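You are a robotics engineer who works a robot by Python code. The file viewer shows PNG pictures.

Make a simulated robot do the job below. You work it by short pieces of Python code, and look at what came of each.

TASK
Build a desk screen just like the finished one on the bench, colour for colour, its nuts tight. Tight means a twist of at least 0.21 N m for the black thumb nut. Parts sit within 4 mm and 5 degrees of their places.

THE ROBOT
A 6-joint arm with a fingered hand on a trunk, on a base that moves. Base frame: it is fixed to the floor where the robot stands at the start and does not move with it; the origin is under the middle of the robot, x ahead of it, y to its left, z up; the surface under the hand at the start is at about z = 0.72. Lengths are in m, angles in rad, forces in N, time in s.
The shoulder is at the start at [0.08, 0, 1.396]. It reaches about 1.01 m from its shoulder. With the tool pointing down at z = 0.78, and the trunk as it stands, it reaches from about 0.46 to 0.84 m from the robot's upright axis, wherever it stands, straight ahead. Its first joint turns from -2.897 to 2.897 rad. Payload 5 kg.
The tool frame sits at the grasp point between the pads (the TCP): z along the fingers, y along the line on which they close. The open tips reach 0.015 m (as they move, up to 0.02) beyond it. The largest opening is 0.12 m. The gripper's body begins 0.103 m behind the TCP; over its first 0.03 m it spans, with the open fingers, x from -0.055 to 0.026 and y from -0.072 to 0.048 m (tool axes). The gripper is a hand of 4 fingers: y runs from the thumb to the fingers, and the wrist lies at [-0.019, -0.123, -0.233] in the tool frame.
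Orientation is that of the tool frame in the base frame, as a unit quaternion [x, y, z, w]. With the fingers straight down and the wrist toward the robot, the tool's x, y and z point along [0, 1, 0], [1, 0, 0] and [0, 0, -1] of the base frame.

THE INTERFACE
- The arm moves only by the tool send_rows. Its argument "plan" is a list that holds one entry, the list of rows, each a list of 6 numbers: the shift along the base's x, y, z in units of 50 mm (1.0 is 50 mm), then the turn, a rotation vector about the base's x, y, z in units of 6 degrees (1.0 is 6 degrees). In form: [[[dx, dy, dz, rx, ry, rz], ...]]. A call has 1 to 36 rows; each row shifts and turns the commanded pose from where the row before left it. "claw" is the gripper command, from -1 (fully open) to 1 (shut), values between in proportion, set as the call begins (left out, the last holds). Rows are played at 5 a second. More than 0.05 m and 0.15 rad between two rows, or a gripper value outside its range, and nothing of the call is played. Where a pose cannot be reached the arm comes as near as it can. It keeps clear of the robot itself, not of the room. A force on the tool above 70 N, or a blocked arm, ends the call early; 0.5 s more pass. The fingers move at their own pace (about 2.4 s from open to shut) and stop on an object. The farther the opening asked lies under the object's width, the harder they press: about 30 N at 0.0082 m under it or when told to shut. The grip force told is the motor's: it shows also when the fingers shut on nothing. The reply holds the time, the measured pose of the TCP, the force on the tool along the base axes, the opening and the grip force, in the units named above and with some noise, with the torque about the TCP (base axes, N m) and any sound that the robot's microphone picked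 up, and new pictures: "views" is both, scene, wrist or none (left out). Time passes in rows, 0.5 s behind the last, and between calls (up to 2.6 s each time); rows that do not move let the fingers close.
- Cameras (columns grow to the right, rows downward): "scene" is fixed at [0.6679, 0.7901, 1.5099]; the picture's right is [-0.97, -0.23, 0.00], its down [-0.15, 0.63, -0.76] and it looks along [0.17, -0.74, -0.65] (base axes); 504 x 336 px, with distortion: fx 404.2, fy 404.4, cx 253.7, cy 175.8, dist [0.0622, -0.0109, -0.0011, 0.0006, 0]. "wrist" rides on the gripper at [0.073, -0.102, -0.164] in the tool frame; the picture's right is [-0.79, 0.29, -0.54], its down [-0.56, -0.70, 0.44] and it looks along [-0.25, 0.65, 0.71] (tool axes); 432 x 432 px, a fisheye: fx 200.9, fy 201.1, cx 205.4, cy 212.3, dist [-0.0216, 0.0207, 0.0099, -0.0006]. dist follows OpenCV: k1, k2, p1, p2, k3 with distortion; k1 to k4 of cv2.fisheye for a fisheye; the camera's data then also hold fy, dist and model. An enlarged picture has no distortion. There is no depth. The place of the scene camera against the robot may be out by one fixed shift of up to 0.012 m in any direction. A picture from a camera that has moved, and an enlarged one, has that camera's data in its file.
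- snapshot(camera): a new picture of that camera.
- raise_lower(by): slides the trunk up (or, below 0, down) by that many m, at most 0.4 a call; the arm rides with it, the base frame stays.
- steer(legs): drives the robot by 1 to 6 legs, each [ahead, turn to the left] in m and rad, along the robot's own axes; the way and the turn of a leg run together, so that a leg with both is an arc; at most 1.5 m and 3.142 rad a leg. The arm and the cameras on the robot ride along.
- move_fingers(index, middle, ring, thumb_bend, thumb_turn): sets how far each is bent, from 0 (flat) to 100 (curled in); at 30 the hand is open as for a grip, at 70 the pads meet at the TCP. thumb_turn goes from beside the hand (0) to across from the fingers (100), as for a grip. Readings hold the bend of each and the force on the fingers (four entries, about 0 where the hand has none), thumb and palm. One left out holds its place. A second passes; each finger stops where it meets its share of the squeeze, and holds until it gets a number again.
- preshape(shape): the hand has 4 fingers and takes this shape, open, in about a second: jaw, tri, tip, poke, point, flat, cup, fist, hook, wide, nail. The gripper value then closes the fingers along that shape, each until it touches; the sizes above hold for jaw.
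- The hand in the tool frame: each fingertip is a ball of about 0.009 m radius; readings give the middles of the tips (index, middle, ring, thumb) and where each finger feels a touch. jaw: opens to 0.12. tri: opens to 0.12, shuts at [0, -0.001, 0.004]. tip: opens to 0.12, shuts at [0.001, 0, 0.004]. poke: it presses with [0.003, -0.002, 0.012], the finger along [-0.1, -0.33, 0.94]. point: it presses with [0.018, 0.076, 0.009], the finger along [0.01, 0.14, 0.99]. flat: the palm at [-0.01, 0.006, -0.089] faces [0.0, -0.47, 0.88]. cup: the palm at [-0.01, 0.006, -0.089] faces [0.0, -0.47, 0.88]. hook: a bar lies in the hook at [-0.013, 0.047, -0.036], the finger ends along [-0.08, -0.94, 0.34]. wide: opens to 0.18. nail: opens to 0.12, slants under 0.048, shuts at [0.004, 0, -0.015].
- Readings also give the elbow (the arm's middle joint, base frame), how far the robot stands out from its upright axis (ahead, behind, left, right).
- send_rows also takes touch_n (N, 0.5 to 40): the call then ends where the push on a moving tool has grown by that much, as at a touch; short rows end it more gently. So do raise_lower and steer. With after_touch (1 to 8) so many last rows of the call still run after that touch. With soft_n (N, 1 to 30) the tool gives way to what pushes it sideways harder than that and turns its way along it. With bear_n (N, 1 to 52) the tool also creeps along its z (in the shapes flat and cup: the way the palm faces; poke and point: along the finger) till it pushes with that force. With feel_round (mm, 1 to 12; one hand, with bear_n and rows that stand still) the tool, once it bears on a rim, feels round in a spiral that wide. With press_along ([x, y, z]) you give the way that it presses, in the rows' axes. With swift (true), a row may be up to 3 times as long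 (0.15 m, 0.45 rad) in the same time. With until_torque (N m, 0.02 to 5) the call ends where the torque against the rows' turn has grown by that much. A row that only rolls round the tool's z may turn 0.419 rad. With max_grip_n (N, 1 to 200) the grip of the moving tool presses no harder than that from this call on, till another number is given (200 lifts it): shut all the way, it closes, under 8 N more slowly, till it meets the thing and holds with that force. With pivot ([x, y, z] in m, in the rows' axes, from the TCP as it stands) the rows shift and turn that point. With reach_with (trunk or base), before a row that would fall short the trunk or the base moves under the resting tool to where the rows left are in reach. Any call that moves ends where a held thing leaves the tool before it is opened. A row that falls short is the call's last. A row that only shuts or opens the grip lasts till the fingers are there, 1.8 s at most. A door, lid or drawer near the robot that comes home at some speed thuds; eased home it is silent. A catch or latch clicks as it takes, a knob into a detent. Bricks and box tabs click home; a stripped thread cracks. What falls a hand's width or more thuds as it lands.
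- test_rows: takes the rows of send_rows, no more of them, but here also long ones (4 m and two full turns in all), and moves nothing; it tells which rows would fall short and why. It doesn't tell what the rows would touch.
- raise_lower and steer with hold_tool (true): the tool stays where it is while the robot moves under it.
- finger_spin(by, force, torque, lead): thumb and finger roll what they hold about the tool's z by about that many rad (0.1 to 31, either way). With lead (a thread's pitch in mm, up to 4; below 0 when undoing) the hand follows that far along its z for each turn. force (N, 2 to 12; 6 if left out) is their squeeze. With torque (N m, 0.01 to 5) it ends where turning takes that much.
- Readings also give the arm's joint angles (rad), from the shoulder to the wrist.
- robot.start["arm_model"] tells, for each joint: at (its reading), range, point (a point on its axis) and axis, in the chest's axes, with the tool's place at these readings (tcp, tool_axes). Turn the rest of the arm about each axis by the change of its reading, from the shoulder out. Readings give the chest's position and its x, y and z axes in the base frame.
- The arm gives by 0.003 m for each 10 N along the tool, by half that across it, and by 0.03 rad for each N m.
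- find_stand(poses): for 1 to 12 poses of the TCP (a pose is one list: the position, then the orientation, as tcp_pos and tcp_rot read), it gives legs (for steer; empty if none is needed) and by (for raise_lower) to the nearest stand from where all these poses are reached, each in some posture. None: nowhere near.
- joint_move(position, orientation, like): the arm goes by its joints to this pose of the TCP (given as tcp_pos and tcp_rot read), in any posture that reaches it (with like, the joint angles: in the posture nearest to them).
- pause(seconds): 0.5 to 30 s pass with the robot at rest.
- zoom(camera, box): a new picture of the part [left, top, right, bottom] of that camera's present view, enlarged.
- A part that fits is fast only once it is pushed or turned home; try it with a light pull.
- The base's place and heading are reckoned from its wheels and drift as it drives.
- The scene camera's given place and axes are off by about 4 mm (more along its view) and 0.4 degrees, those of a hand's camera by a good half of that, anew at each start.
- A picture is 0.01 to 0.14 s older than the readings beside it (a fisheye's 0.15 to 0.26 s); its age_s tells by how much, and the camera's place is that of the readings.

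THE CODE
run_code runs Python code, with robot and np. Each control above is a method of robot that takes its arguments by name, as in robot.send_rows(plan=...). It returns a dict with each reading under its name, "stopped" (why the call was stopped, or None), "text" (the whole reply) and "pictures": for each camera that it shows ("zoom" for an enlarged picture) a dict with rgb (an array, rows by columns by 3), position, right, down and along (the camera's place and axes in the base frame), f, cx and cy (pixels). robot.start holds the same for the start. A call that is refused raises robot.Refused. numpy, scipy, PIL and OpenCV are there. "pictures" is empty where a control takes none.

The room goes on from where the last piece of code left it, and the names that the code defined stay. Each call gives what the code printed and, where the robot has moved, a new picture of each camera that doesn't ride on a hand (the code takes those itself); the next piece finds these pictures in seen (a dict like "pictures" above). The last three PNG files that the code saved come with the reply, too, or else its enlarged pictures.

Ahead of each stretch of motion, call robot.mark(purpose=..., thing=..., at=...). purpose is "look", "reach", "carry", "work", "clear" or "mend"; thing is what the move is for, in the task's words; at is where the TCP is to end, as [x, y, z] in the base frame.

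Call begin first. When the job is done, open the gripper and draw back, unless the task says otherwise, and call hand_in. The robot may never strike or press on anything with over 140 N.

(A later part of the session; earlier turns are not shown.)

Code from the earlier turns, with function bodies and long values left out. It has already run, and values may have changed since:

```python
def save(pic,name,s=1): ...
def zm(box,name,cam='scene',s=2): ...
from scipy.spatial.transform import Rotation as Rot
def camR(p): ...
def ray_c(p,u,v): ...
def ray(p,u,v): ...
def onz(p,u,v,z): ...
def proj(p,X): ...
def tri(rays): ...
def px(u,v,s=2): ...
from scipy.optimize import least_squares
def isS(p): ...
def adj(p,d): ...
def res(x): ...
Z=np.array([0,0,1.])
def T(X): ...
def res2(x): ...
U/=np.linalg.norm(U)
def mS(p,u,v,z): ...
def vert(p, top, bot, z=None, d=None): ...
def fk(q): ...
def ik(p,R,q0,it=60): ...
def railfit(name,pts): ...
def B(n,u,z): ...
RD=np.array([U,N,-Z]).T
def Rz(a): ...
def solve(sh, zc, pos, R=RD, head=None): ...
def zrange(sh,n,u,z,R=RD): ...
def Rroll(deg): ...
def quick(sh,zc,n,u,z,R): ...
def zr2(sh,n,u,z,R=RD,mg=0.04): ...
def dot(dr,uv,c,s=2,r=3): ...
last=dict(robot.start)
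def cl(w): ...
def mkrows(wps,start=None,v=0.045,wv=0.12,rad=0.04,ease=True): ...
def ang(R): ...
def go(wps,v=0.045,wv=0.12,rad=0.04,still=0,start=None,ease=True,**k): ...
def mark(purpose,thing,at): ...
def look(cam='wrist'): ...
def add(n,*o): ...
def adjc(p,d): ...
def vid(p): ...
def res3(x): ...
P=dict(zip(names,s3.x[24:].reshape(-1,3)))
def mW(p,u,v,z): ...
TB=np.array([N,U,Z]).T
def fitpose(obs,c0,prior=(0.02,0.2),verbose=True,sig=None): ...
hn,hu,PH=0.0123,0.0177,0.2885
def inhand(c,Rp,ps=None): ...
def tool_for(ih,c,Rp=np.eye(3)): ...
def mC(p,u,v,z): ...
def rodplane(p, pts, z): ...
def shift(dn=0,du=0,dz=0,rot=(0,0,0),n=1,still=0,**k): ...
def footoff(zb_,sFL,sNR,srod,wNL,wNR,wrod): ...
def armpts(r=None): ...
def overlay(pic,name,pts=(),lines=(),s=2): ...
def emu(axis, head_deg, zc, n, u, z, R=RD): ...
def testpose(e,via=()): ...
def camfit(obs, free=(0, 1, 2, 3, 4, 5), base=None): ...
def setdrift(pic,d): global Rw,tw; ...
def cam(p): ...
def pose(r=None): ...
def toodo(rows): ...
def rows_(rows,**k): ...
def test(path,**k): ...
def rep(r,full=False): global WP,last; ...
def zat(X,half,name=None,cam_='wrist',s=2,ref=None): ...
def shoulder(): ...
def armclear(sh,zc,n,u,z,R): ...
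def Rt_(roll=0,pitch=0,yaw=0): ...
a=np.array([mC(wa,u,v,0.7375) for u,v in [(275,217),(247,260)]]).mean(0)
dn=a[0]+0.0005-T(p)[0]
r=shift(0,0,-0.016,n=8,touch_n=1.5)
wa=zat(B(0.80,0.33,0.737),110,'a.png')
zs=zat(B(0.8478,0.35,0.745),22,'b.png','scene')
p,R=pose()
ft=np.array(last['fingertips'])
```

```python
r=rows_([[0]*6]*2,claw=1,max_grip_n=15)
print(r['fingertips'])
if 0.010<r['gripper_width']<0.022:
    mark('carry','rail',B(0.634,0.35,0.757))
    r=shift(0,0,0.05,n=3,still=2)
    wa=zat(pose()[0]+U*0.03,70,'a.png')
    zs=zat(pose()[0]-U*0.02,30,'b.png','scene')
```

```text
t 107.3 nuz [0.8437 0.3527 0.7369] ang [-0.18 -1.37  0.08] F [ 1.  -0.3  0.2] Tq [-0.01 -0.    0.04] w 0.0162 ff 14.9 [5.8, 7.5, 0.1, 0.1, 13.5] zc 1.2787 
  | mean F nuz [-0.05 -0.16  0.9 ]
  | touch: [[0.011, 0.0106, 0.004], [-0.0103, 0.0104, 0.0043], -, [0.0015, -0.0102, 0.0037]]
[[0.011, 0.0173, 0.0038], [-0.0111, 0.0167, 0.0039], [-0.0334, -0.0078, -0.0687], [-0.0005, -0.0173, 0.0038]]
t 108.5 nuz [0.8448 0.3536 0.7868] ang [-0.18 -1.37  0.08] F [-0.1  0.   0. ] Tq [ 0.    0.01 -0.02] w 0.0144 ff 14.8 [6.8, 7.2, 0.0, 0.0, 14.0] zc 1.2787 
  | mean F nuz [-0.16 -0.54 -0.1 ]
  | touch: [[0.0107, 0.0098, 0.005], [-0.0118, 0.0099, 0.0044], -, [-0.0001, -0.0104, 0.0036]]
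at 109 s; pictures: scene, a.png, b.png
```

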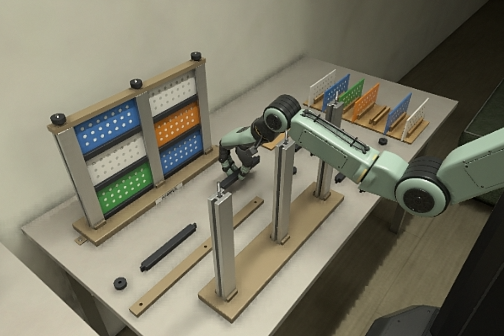

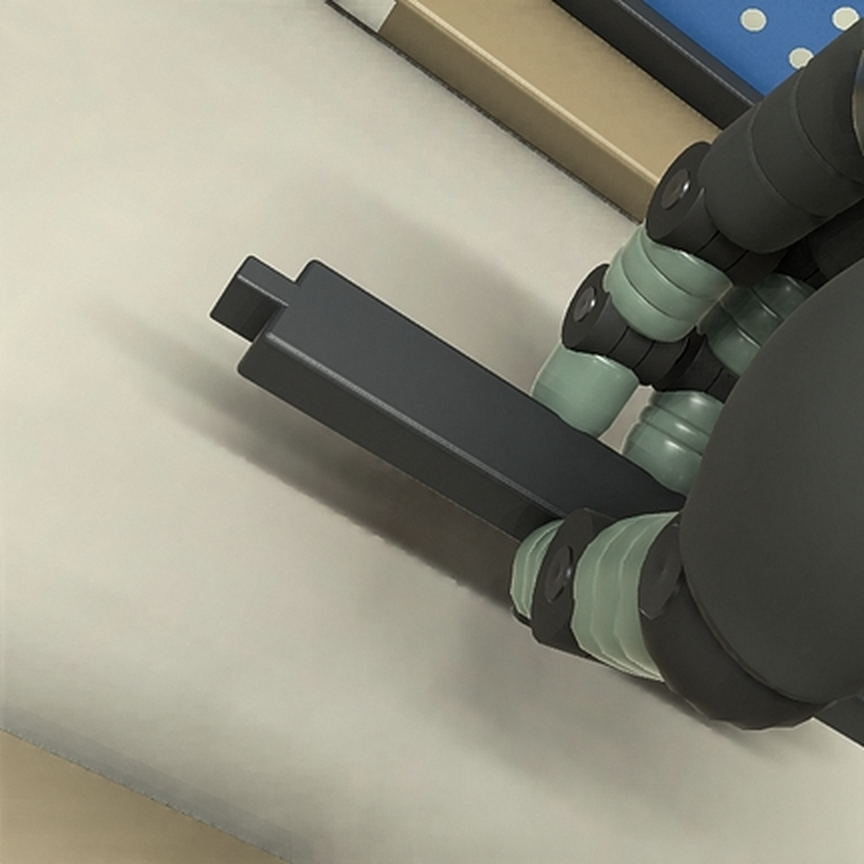

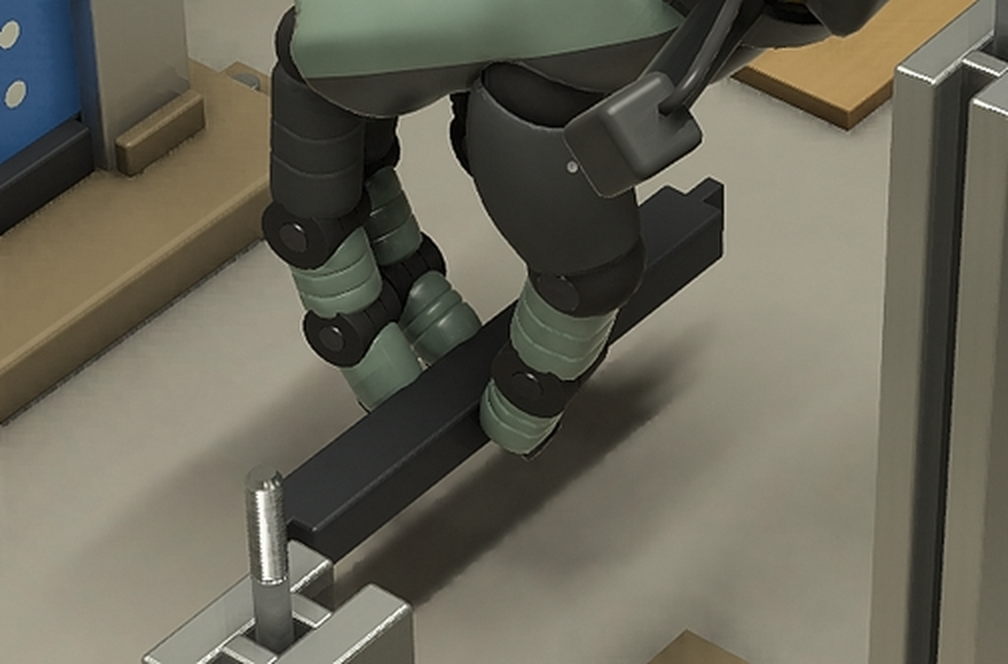

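```python
rw,rl,rt,tw_,rh=0.009,0.080,0.090,0.0026,0.016
p,R=pose()
c,Rp=fitpose([((rw,rl,0),wa,313,258),((-rw,rl,0),wa,266,331),((-rw,rl,-rh),wa,237,371),((tw_,rt,0),wa,250,255),((-tw_,rt,0),wa,236,276),((-tw_,rt,-rh),wa,208,314),
   ((rw,-rl,0),zs,667,185),((-rw,-rl,-rh),zs,723,254),((tw_,-rt,0),zs,709,177),((-rw,rl,0),zs,314,531)],T(p)+[0,-0.015,0])
print(mC(wa,685,496,c[2]),mC(wa,530,394,c[2]),mC(wa,555,516,c[2]))
ih=inhand(c,Rp);print(ih[0])
r=rep(robot.raise_lower(by=0.275))
pt,Rt=tool_for(ih,(0.6335,0.3362,1.0545));print(T(pt),ang(Rt))
path=[(B(0.76,T(pt)[1],1.09),Rt),(pt+Z*0.036,Rt),(pt,Rt)]
if test(path,rad=0.03):
    r=go(path,rad=0.03,v=0.035,still=3)
    wa=zat(B(0.6335,0.42,1.04),30,'a.png')
    zs=zat(B(0.6335,0.25,1.04),18,'b.png','scene')
    zs2=zat(B(0.6335,0.425,1.04),18,'c.png','scene')
```

```text
centre [0.8426 0.3406 0.7895] lean(n,u,z) deg [-0.51  0.17 -0.36] res [2.7 1.6 1.3 1.8 1.9 1.1 0.8 2.2 1.4 1.6]
[0.8523 0.3376 0.7895] [0.8524 0.3749 0.7895] [0.8332 0.3617 0.7895]
[-0.013  -0.0022 -0.0027]
t 112.5 nuz [0.8441 0.3519 1.0605] ang [-0.18 -1.37  0.08] F [ 0.1 -0.5  0. ] Tq [ 0.    0.01 -0.01] w 0.0158 ff 14.7 [7.1, 7.1, 0.0, 0.0, 14.2] zc 1.5537 
  | touch: [[0.0112, 0.0104, 0.0045], [-0.0119, 0.0101, 0.0041], -, [0.0004, -0.0096, 0.004]]
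[0.6357 0.3492 1.052 ] [ 0.3283 -1.5408  0.4253]
t 115.2 nuz [0.6365 0.3512 1.0523] ang [ 0.36 -1.58  0.49] F [-0.1  0.  -1.3] Tq [ 0.02  0.02 -0.01] w 0.0154 ff 15.2 [6.1, 8.1, 0.0, 0.0, 14.1] zc 1.5537 
  | mean F nuz [ 0.14  0.17 -0.69]
  | touch: [[0.0119, 0.0099, 0.005], [-0.0116, 0.0103, 0.0039], -, [0.0, -0.0102, 0.0037]]
at 115 s; pictures: scene, a.png, b.png, c.png
```

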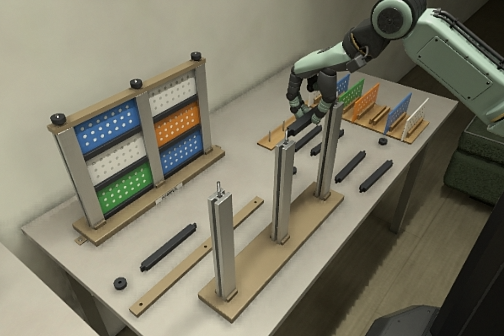

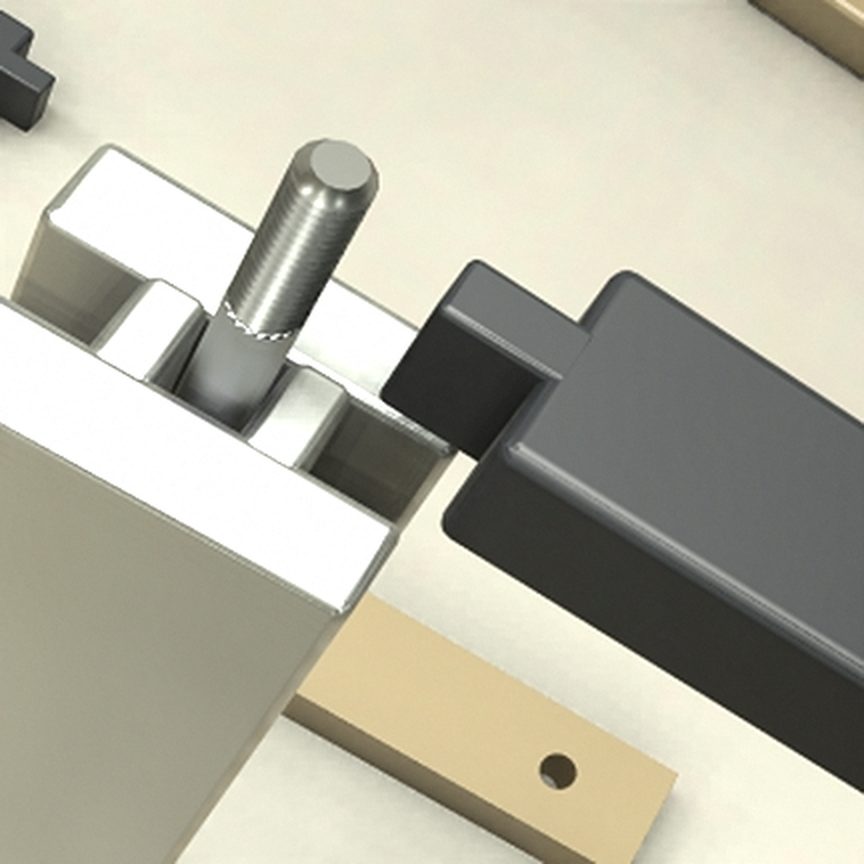

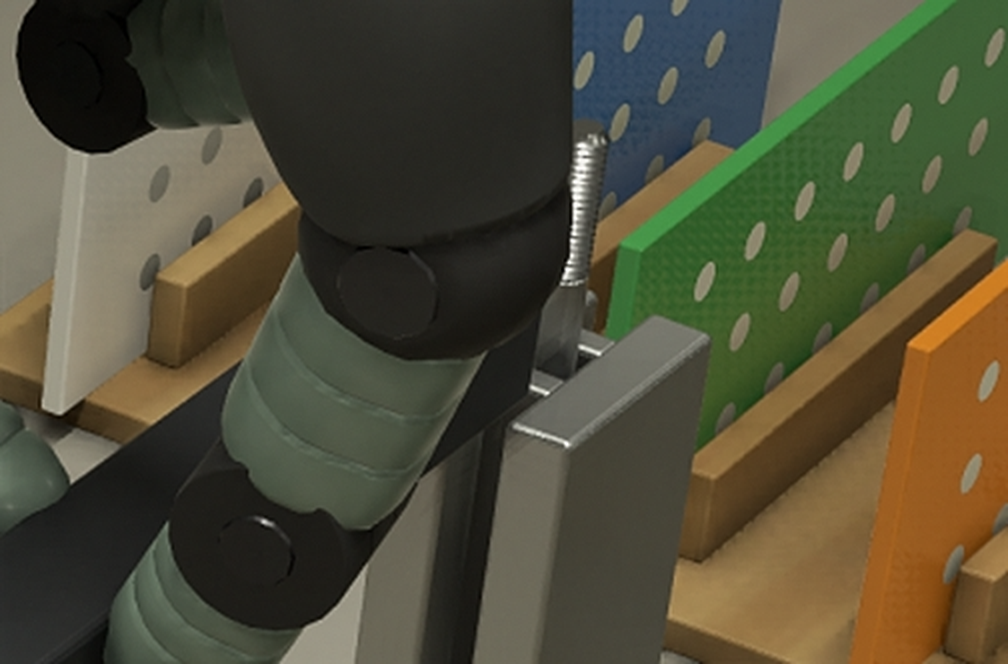

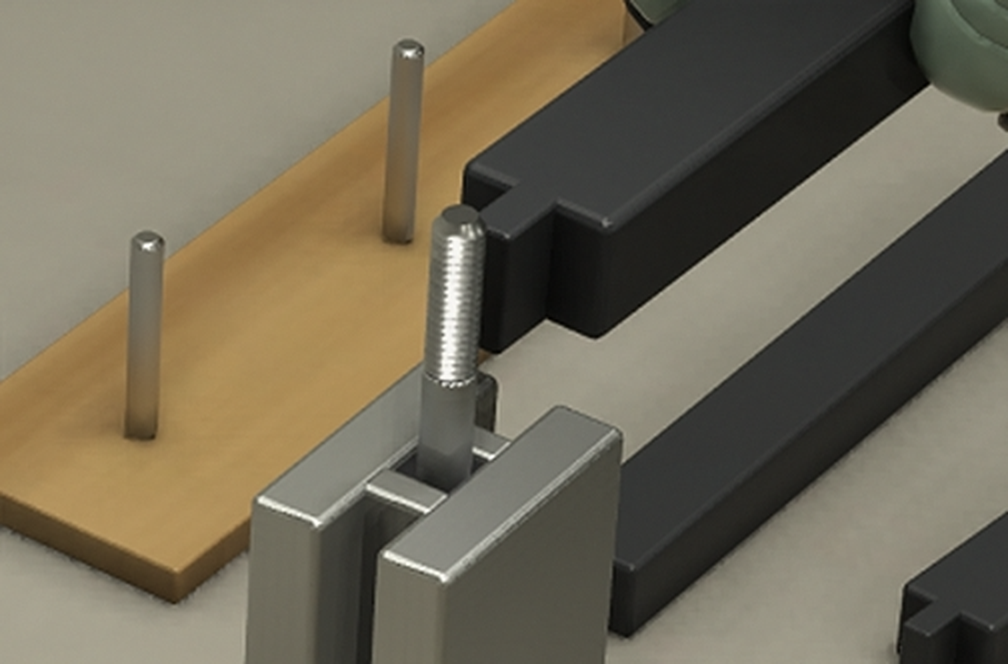

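```python
wb=zat(B(0.6335,0.255,1.035),25,'a.png')
ZT=1.0298
print('post2 scene',[mC(zs2,u,v,ZT) for u,v in [(252,498),(319,528),(379,550),(446,584),(624,430),(557,404)]])
print('post3 scene',[mC(zs,u,v,ZT) for u,v in [(510,424),(568,448),(711,337),(652,314)]])
print('post2 wrist',[mC(wa,u,v,ZT) for u,v in [(104,141),(42,213),(341,617),(399,530),(458,449)]])
for nm,a,b in [('postFL',(wa,104,141),(zs2,252,498)),('postNR',(wa,341,617),(zs2,624,430)),('tip',(wa,339,165),(zs2,459,214)),('rail near top',(wa,503,450),(zs2,606,227)),('rail near bot',(wa,440,528),(zs2,596,339)),('rail far top',(wa,622,266),(zs2,463,163)),('ten near bot',(wa,380,397),(zs2,496,355))]:
    X,e=tri([ray(cam(a[0]),*px(*a[1:])),ray(cam(b[0]),*px(*b[1:]))]);print(nm,T(X),e)
```

```text
post2 scene [array([0.6466, 0.4545, 1.0298]), array([0.6376, 0.4544, 1.0298]), array([0.6302, 0.4536, 1.0298]), array([0.621 , 0.4542, 1.0298]), array([0.622 , 0.4185, 1.0298]), array([0.6306, 0.419 , 1.0298])]
post3 scene [array([0.6299, 0.2534, 1.0298]), array([0.6214, 0.2539, 1.0298]), array([0.6208, 0.2189, 1.0298]), array([0.6294, 0.2185, 1.0298])]
post2 wrist [array([0.644 , 0.456 , 1.0298]), array([0.6356, 0.4557, 1.0298]), array([0.6198, 0.4202, 1.0298]), array([0.6285, 0.4204, 1.0298]), array([0.6374, 0.4203, 1.0298])]
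postFL [0.6446 0.456  1.0307] [0.001, 0.001]
postNR [0.6201 0.4203 1.031 ] [0.0009, 0.0009]
tip [0.6323 0.4376 1.0631] [0.001, 0.001]
rail near top [0.626  0.4178 1.0538] [0.001, 0.001]
rail near bot [0.626  0.4181 1.0394] [0.0008, 0.0008]
rail far top [0.6446 0.4182 1.0545] [0.001, 0.001]
ten near bot [0.633  0.4273 1.0391] [0.0008, 0.0008]
at 115 s; pictures: a.png
```

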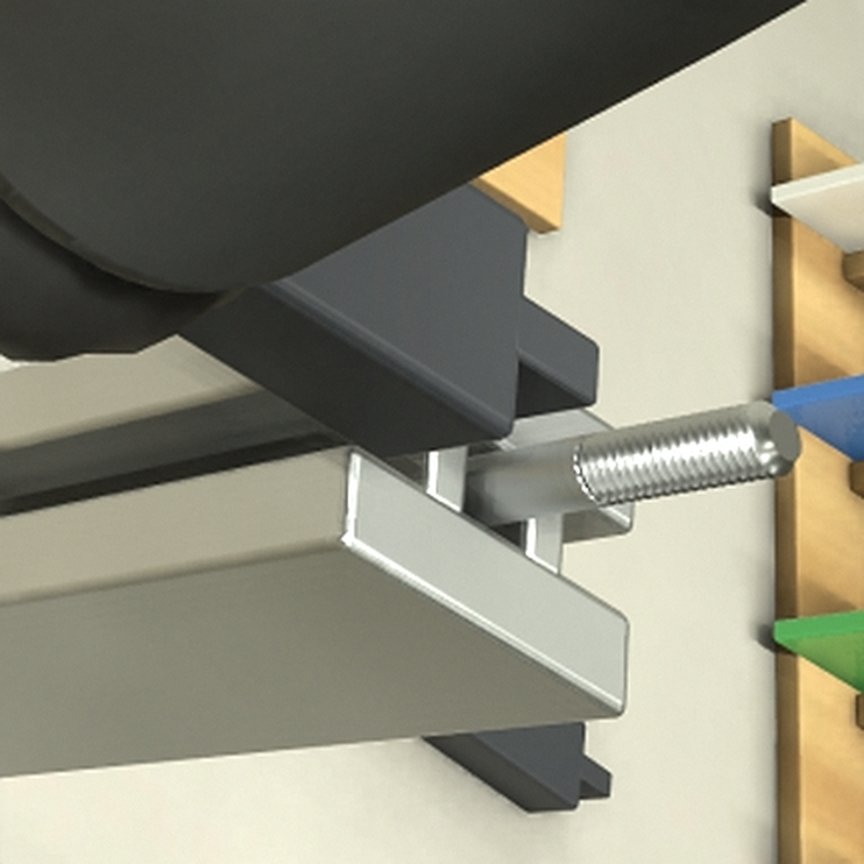

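```python
POST={1:np.array([0.6335,0.6365,0.0]),2:np.array([0.6338,0.4364,0.0]),3:np.array([0.6335,0.2363,0.0])}
def joint(pobs,obs,c0,ends,half,sig=(0.01,0.01,0.004,0.03,0.03,0.05),upd=True,ppri=0.001):
    # pobs: (post,(mn,mu),pic,u,v) ; obs: (model point,pic,u,v); ends=(left post,right post)
    ks=list(ends);C={id(o[2]):cam(o[2]) for o in pobs};C.update({id(o[1]):cam(o[1]) for o in obs})
    def f(x):
        dw=np.r_[TB@x[6:9],TB@x[9:12]];Cc={k:(c if abs(c['position'][2]-1.508)<0.002 and abs(c['position'][1]-0.795)<0.002 else adj(c,dw)) for k,c in C.items()}
        R=Rot.from_rotvec(x[3:6]).as_matrix();r=[]
        def one(p,X,u,v):
            c=Cc[id(p)];d=np.linalg.norm(X-c['position']);return list((proj(c,X)[0]-px(u,v))/max(0.8,0.0003*c['f']/d))
        for m,p,u,v in obs: r+=one(p,TB@(c0+x[:3]+R@np.array(m)),u,v)
        for k,m,p,u,v in pobs:
            q=POST[k]+x[12+3*ks.index(k):15+3*ks.index(k)];mm=np.r_[m,0][:3] if len(m)==2 else np.array(m)
            r+=one(p,TB@(np.array([q[0],q[1],ZT])+Rz(q[2])@mm),u,v)
        return np.r_[r,x[:6]/np.array(sig),x[6:9]/0.003,x[9:12]/0.005,x[12:]/np.array([ppri,ppri,0.02]*len(ks))]
    s=least_squares(f,np.zeros(12+3*len(ks)),x_scale=0.001);x=s.x
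    c=c0+x[:3];R=Rot.from_rotvec(x[3:6]).as_matrix();Pq={k:POST[k]+x[12+3*i:15+3*i] for i,k in enumerate(ks)}
    n_=2*(len(obs)+len(pobs))
    print('part',c,'lean',np.degrees(x[3:6]).round(2),'cam',x[6:9],np.degrees(x[9:12]).round(2),'maxres',np.abs(s.fun[:n_]).reshape(-1,2).max(1).round(1))
    print({k:(v[:2],round(float(np.degrees(v[2])),1)) for k,v in Pq.items()})
    if upd: POST.update(Pq)
    gL=np.r_[Pq[ks[0]][:2],ZT]+Rz(Pq[ks[0]][2])@[0,-0.013,0];gR=np.r_[Pq[ks[-1]][:2],ZT]+Rz(Pq[ks[-1]][2])@[0,0.013,0]
    eL=c+R@np.array([0,0.087,-half]);eR=c+R@np.array([0,-0.087,-half])
    oL,oR=eL-gL,eR-gR;print('left end off',oL,'right end off',oR)
    return c,R,oL,oR,x
g=0.004
pobs=[(2,(hn,hu),zs2,252,498),(2,(g,hu),zs2,319,528),(2,(-g,hu),zs2,379,550),(2,(-hn,hu),zs2,446,584),(2,(-hn,-hu),zs2,624,430),(2,(-g,-hu),zs2,557,404),
 (2,(hn,hu),wa,104,141),(2,(g,hu),wa,42,213),(2,(-hn,-hu),wa,341,617),(2,(-g,-hu),wa,399,530),(2,(g,-hu),wa,458,449),
 (3,(-g,hu),zs,510,424),(3,(-hn,hu),zs,568,448),(3,(-hn,-hu),zs,711,337),(3,(-g,-hu),zs,652,314),(3,(-g,hu),wb,350,447),(3,(-hn,hu),wb,343,545),(3,(-hn,-hu),wb,626,717),(3,(-g,-hu),wb,630,617)]
obs=[((-rw,rl,0),wa,503,450),((-rw,rl,-rh),wa,440,528),((rw,rl,0),wa,622,266),((-tw_,rt,-rh),wa,380,397),((tw_,rt,0),wa,476,257),((-tw_,rt,0),wa,440,308),
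 ((-rw,rl,0),zs2,606,227),((-rw,rl,-rh),zs2,596,339),((rw,rl,0),zs2,463,163),((-tw_,rt,-rh),zs2,496,355),((-rw,-rl,0),wb,513,434),((rw,-rl,0),wb,527,228),((-tw_,-rt,0),wb,598,403),((tw_,-rt,0),wb,599,345),((-rw,-rl,-rh),wb,372,458),((-rw,-rl,-rh),zs,533,398)]
p,R=pose();c,Rp,oL,oR,x=joint(pobs,obs,T(p+R@ih[0]),(2,3),rh)
```

```text
part [0.6365 0.3358 1.0525] lean [ 0.65 -0.05 -0.45] cam [ 0.0017 -0.0017  0.0013] [ 0.25  0.11 -0.39] maxres [2.3 1.  1.7 2.  1.1 1.7 2.2 1.5 2.7 2.5 1.3 0.2 1.9 1.8 0.4 2.9 1.  0.5 1.2 1.3 0.8 0.6 0.8 0.2 1.4 0.4 2.2 0.4 0.7 1.4 0.9 0.5 1.  1.4 0.7]
{2: (array([0.6342, 0.4365]), 1.0), 3: (array([0.6335, 0.2358]), -0.5)}
left end off [ 0.0027 -0.0005  0.0077] right end off [0.0022 0.0003 0.0057]
at 115 s; pictures: none, as the robot has not moved
```

```python
def enter(dn,du,rot,depth,pivot=None,touch=1.5,dz0=-0.001):
    p,R=pose();rv=B(*rot);d=B(dn,du,dz0)
    if pivot is not None:
        arm=p-B(*pivot);d=d+Rot.from_rotvec(np.radians(rv)).as_matrix()@arm-arm
    n=int(round(depth/0.003))
    return rows_([list(np.r_[d/0.05/2,rv/6/2])]*2+[[0,0,-0.06,0,0,0]]*n,touch_n=touch)
r=enter(-0.0026,0.0001,(-0.65,0,0.15),0.024,pivot=c)
wa=zat(B(0.6335,0.42,1.03),30,'a.png')
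wb=zat(B(0.6335,0.255,1.03),25,'b.png')
```

```text
t 117.6 nuz [0.6337 0.3495 1.0286] ang [-0.4  -1.51  0.49] F [-0.1 -0.4 -1.1] Tq [0.03 0.   0.02] w 0.0154 ff 14.9 [6.1, 8.0, 0.0, 0.0, 14.3] zc 1.5537 
  | touch: [[0.0105, 0.01, 0.0037], [-0.011, 0.0093, 0.004], -, [0.0, -0.0099, 0.0037]]
at 118 s; pictures: scene, a.png, b.png
```

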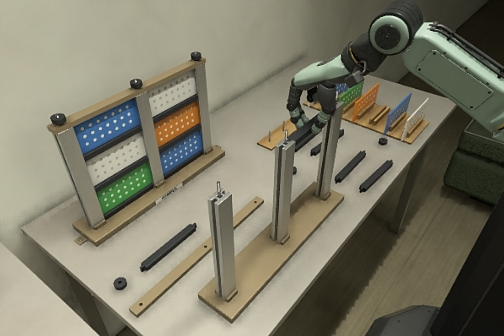

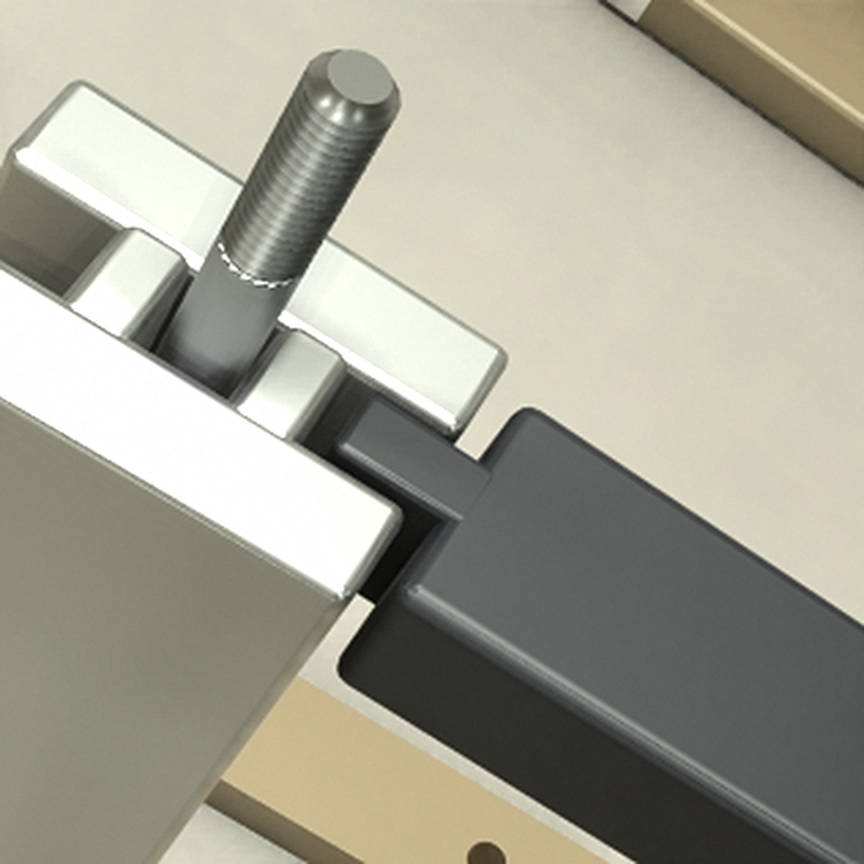

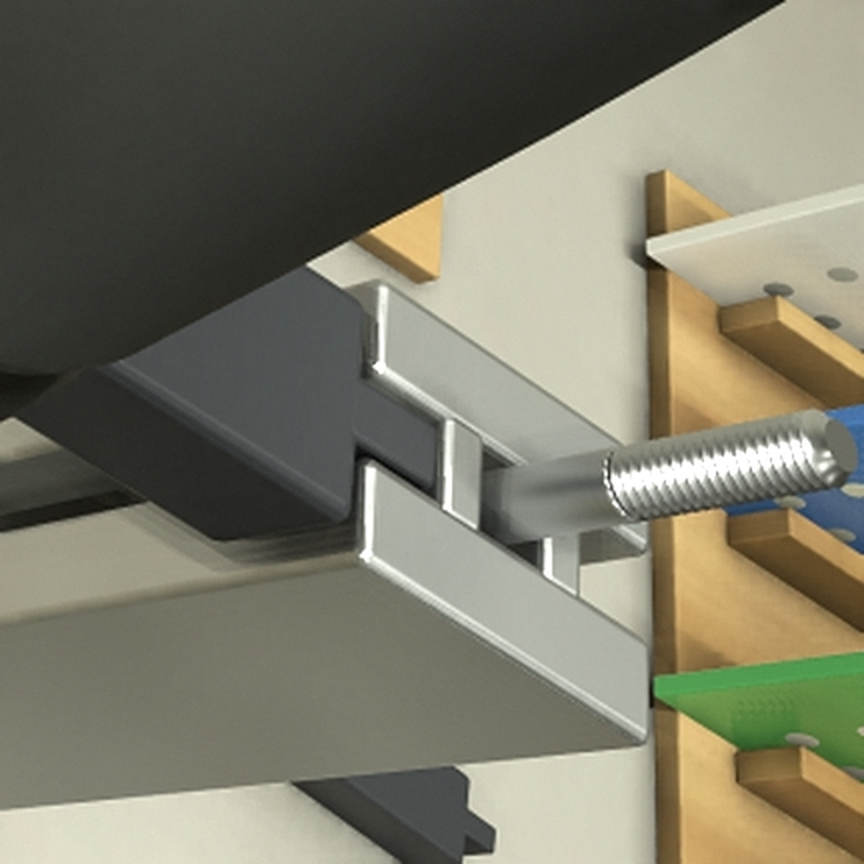

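```python
r=rep(robot.raise_lower(by=-0.258))
r=shift(0,0,-0.02,n=8,touch_n=2.5)
zs=zat(B(0.6335,0.336,0.76),40,'a.png','scene')
wa=zat(pose()[0],110,'b.png')
```

```text
t 121.0 nuz [0.6337 0.3504 0.7716] ang [-0.37 -1.66  0.39] F [-0.3  0.5 -0.1] Tq [-0.03  0.03  0.01] w 0.0149 ff 15.0 [5.8, 8.9, 0.0, 0.0, 14.6] zc 1.2983 
  | touch: [[0.0121, 0.0097, 0.0047], [-0.0117, 0.0103, 0.0041], -, [0.0009, -0.0103, 0.0046]]
t 123.0 nuz [0.6341 0.3495 0.7571] ang [-0.44 -1.35  0.49] F [ 0.7  0.2 -0.3] Tq [0.01 0.03 0.06] w 0.0139 ff 14.7 [5.3, 9.0, 0.0, 0.0, 13.7] zc 1.2983 STOP
  | touch: [[0.0119, 0.0107, 0.0041], [-0.0107, 0.0101, 0.0044], -, [0.001, -0.0107, 0.004]]
  | stopped in row 7: the force on the tool changed by as much as was asked; the commanded pose now lies on the row's line, as far along as the tool got
at 123 s; pictures: scene, a.png, b.png
```

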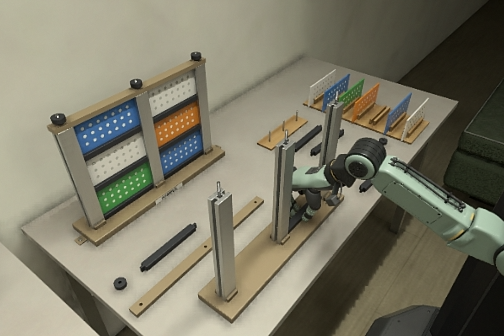

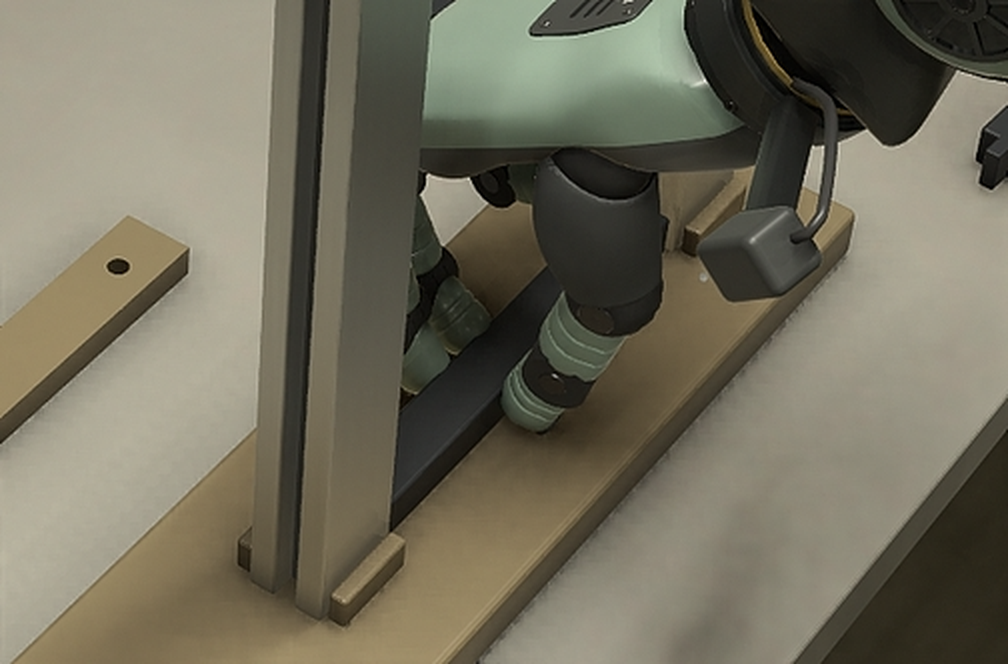

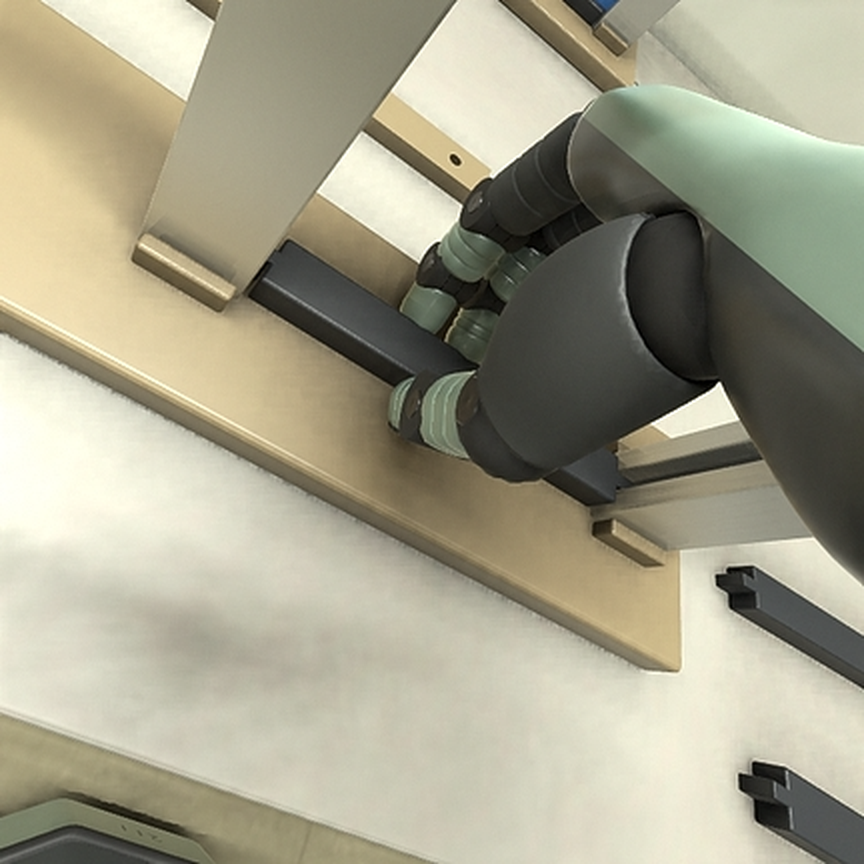

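```python
sh=shoulder()[:2]
R5=Rt_(5,-0.3,0.3)
print(armclear(sh,1.298,0.8355,0.619,0.737,R5),armclear(sh,1.298,0.8355,0.619,0.85,R5))
p,R=pose()
mark('clear','rail',p+Z*0.05)
r=rows_([[0,0,0.01,0,0,0]],claw=cl(0.036))
p,R=pose()
path=[(p+Z*0.09,R),(B(0.685,0.35,0.975),RD),(B(0.81,0.36,1.105),RD),(B(0.8355,0.619,1.11),R5),(B(0.8355,0.619,0.775),R5)]
rows=mkrows(path,rad=0.04,v=0.042);print(len(rows))
if test(path,rad=0.04,v=0.042):
    mark('reach','rail',B(0.8355,0.619,0.737))
    r=go(path,rad=0.04,v=0.042,still=3)
    wa=zat(B(0.8355,0.64,0.737),90,'a.png')
    zs=zat(B(0.72,0.58,0.90),70,'b.png','scene')
```

```text
(array([0.41, 0.84]), [0.246, 0.069, 0.066], array([0.417, 0.425, 1.049])) (array([0.8 , 1.19]), [0.246, 0.07, 0.07], array([0.41 , 0.422, 1.039]))
t 124.4 nuz [0.6338 0.3501 0.7578] ang [-0.44 -1.35  0.49] F [ 0.1 -0.3  0.7] Tq [-0.03  0.01  0.  ] w 0.0371 ff 0.1 [0.1, 0.1, 0.0, 0.1, 0.0] zc 1.2984 
26
t 130.3 nuz [0.8333 0.62   0.7749] ang [ 5.23 -0.71  0.14] F [-0.2 -0.2  1. ] Tq [0.01 0.   0.02] w 0.0378 ff 0.0 [0.0, 0.1, 0.1, 0.1, 0.1] zc 1.2984 
  | mean F nuz [-0.05  0.36 -0.02]
at 130 s; pictures: scene, a.png, b.png
```

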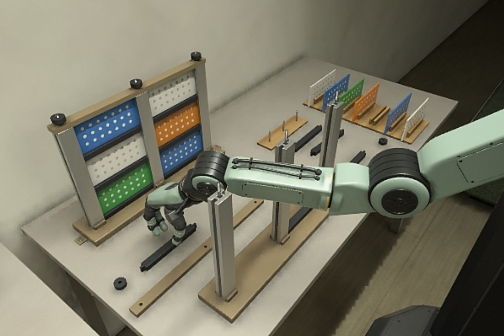

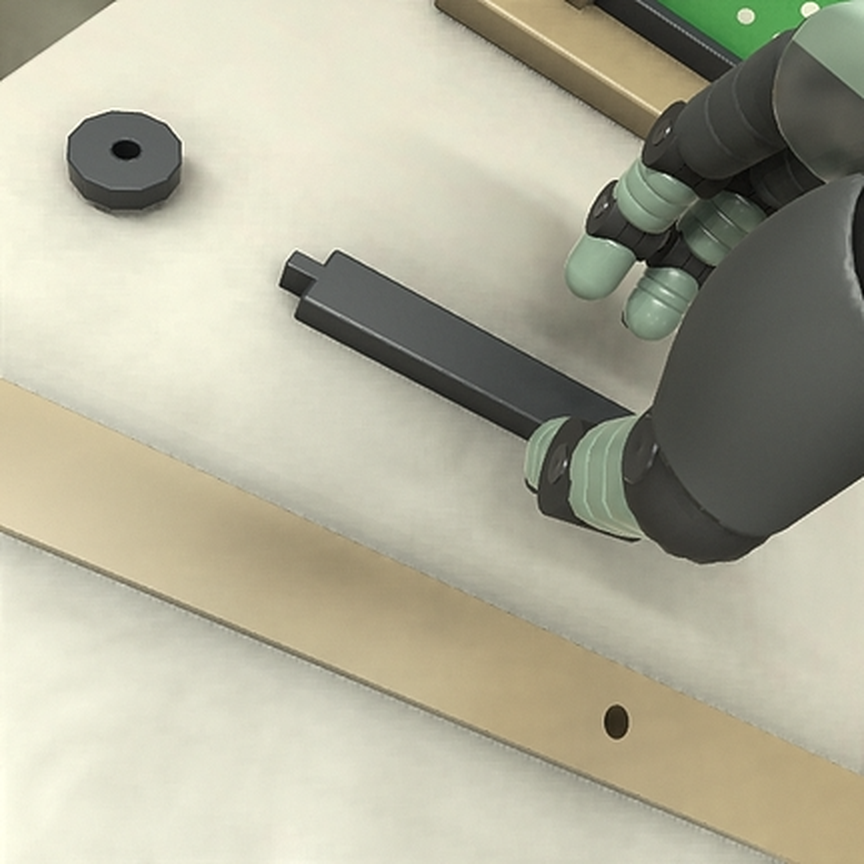

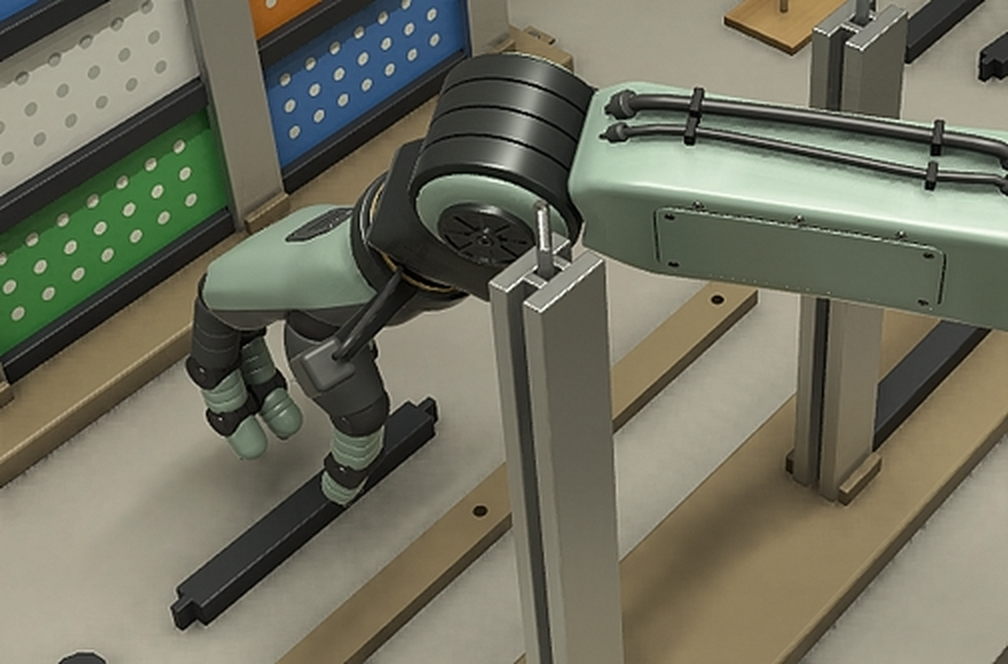

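```python
q=[mC(wa,u,v,0.737) for u,v in [(335,250),(303,297),(634,412),(543,421)]];print(q,mC(wa,126,150,0.7371),mC(wa,617,721,0.7325))
def grab(n,u,yaw=0,zlow=0.7435,grip=15,wmin=0.010,wmax=0.022):
    p,R=pose();t=T(p)
    r=shift(n-t[0],u-t[1],zlow-t[2],rot=(0,0,yaw),n=3)
    r=shift(0,0,-0.012,n=6,touch_n=1.2)
    r=rows_([[0,0,0.006,0,0,0],[0]*6],claw=1,max_grip_n=grip)
    return wmin<r['gripper_width']<wmax
nc=(q[0][0]+q[1][0])/2;uc=(q[0][1]+q[1][1])/2-0.080
if grab(nc+0.001,uc+0.002):
    mark('carry','rail',B(0.634,0.54,0.757))
    r=shift(0,0,0.06,n=3,still=3)
    wa=zat(pose()[0]+U*0.03,70,'a.png')
    zs=zat(pose()[0],32,'b.png','scene')
```

```text
[array([0.8431, 0.7   , 0.737 ]), array([0.8248, 0.6994, 0.737 ]), array([0.845 , 0.5906, 0.737 ]), array([0.8266, 0.6188, 0.737 ])] [0.8382 0.7628 0.7371] [0.7631 0.5674 0.7325]
t 131.3 nuz [0.8365 0.6218 0.7436] ang [ 5.2  -0.55  0.14] F [-1.4 -0.6  0.6] Tq [ 0.02 -0.01 -0.02] w 0.0378 ff 0.1 [0.0, 0.0, 0.0, 0.0, 0.0] zc 1.2984 
t 132.8 nuz [0.8371 0.6204 0.7375] ang [ 5.14 -0.65  0.3 ] F [-0.8 -1.7  1.6] Tq [-0.05 -0.01  0.02] w 0.0373 ff 0.0 [0.1, 1.5, 0.0, 0.0, 0.0] zc 1.2984 STOP
  | touch: [-, [-0.0161, 0.0247, 0.0151], -, -]
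  | stopped in row 5: the force on the tool changed by as much as was asked; the commanded pose now lies on the row's line, as far along as the tool got
t 134.8 nuz [0.8372 0.6204 0.7364] ang [ 5.2  -0.55  0.3 ] F [-0.7  0.6  0.4] Tq [0.03 0.   0.  ] w 0.0148 ff 14.8 [7.4, 6.5, 0.1, 0.1, 13.6] zc 1.2984 
  | touch: [[0.0111, 0.0078, 0.0048], [-0.0127, 0.0075, 0.0049], -, [-0.0005, -0.0122, 0.0041]]
t 136.2 nuz [0.8372 0.6204 0.7966] ang [ 5.14 -0.65  0.2 ] F [ 0.4 -0.  -0.1] Tq [-0.   -0.01  0.  ] w 0.0147 ff 14.7 [7.1, 7.0, 0.0, 0.0, 14.0] zc 1.2984 
  | mean F nuz [-0.43 -0.38 -0.22]
  | touch: [[0.0103, 0.0078, 0.0047], [-0.0117, 0.0085, 0.0035], -, [-0.0007, -0.0123, 0.0023]]
at 136 s; pictures: scene, a.png, b.png
```

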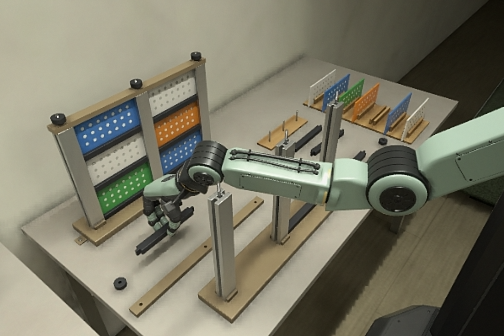

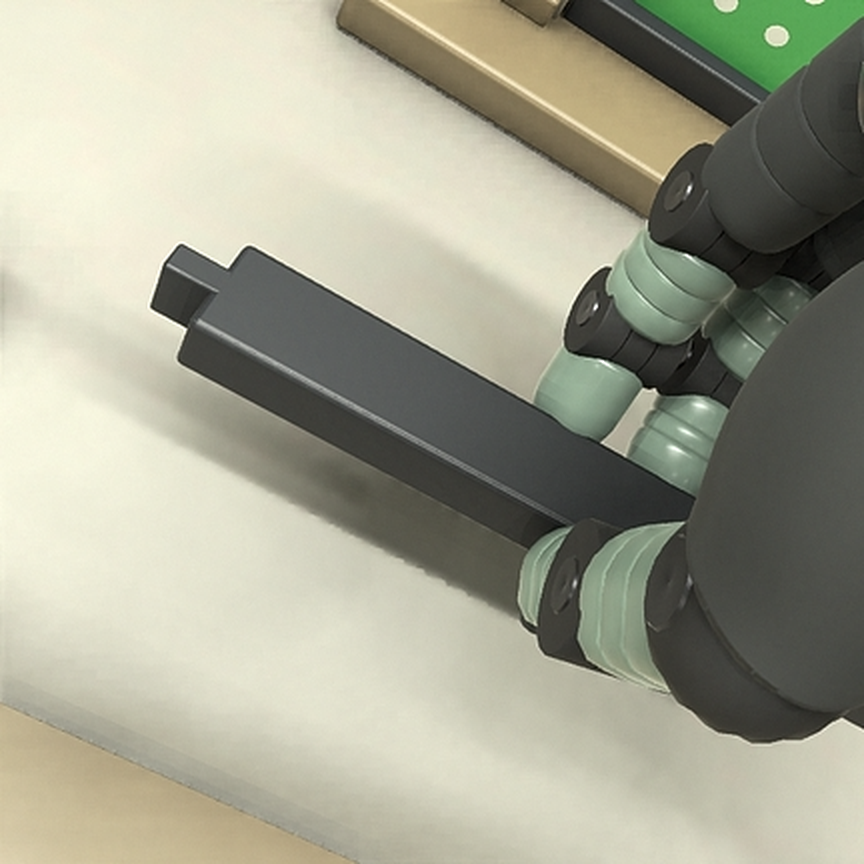

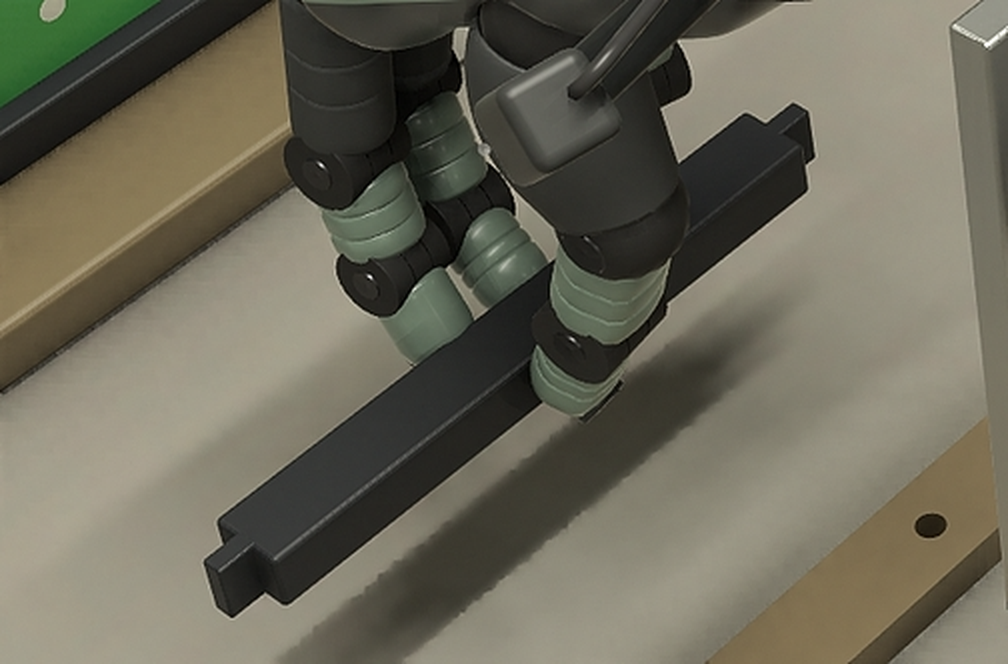

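```python
p,R=pose()
c,Rp=fitpose([((rw,rl,0),wa,246,245),((-rw,rl,0),wa,193,320),((-rw,rl,-rh),wa,177,359),((tw_,rt,0),wa,181,244),((-tw_,rt,0),wa,165,265),((-tw_,rt,-rh),wa,150,306),
   ((rw,-rl,0),zs,746,113),((-rw,-rl,-rh),zs,808,191),((tw_,-rt,0),zs,795,102),((-rw,rl,0),zs,275,559),((rw,rl,0),zs,218,521),((-rw,rl,-rh),zs,286,605),((-tw_,rt,-rh),zs,232,618)],T(p))
ih=inhand(c,Rp);print(ih[0])
r=rep(robot.raise_lower(by=0.255))
pt,Rt=tool_for(ih,(0.6335,0.5365,1.0545));print(T(pt),ang(Rt))
path=[(B(0.76,0.56,1.09),Rt),(pt+Z*0.036,Rt),(pt,Rt)]
if test(path,rad=0.03):
    r=go(path,rad=0.03,v=0.035,still=3)
    wa=zat(B(0.6335,0.625,1.04),30,'a.png')
    wb=zat(B(0.6335,0.455,1.035),25,'b.png')
    zs2=zat(B(0.6335,0.625,1.04),22,'c.png','scene')
```

```text
centre [0.8331 0.6182 0.8   ] lean(n,u,z) deg [ 0.53 -2.66  1.39] res [3.7 2.5 3.1 4.7 4.  2.9 0.7 1.3 0.7 5.1 5.2 4.5 5. ]
[-0.0019 -0.004  -0.0036]
t 139.8 nuz [0.8381 0.6208 1.0511] ang [ 5.14 -0.65  0.2 ] F [ 0.1 -0.5 -1.6] Tq [0.02 0.02 0.05] w 0.0147 ff 14.8 [7.1, 7.0, 0.0, 0.1, 14.2] zc 1.5522 
  | touch: [[0.0104, 0.008, 0.0052], [-0.0115, 0.0074, 0.0042], -, [0.0003, -0.0114, 0.0035]]
[0.6374 0.5386 1.0509] [ 4.6069  1.9411 -1.3092]
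t 142.4 nuz [0.637  0.539  1.0507] ang [ 4.8   2.26 -1.2 ] F [-0.1 -0.2 -1.1] Tq [0.02 0.03 0.  ] w 0.0145 ff 15.3 [6.4, 7.2, 0.0, 0.1, 13.5] zc 1.5531 
  | mean F nuz [ 0.36  0.22 -1.02]
  | touch: [[0.0108, 0.0069, 0.0039], [-0.0121, 0.0083, 0.0036], -, [-0.0007, -0.0124, 0.0033]]
at 142 s; pictures: scene, a.png, b.png, c.png
```

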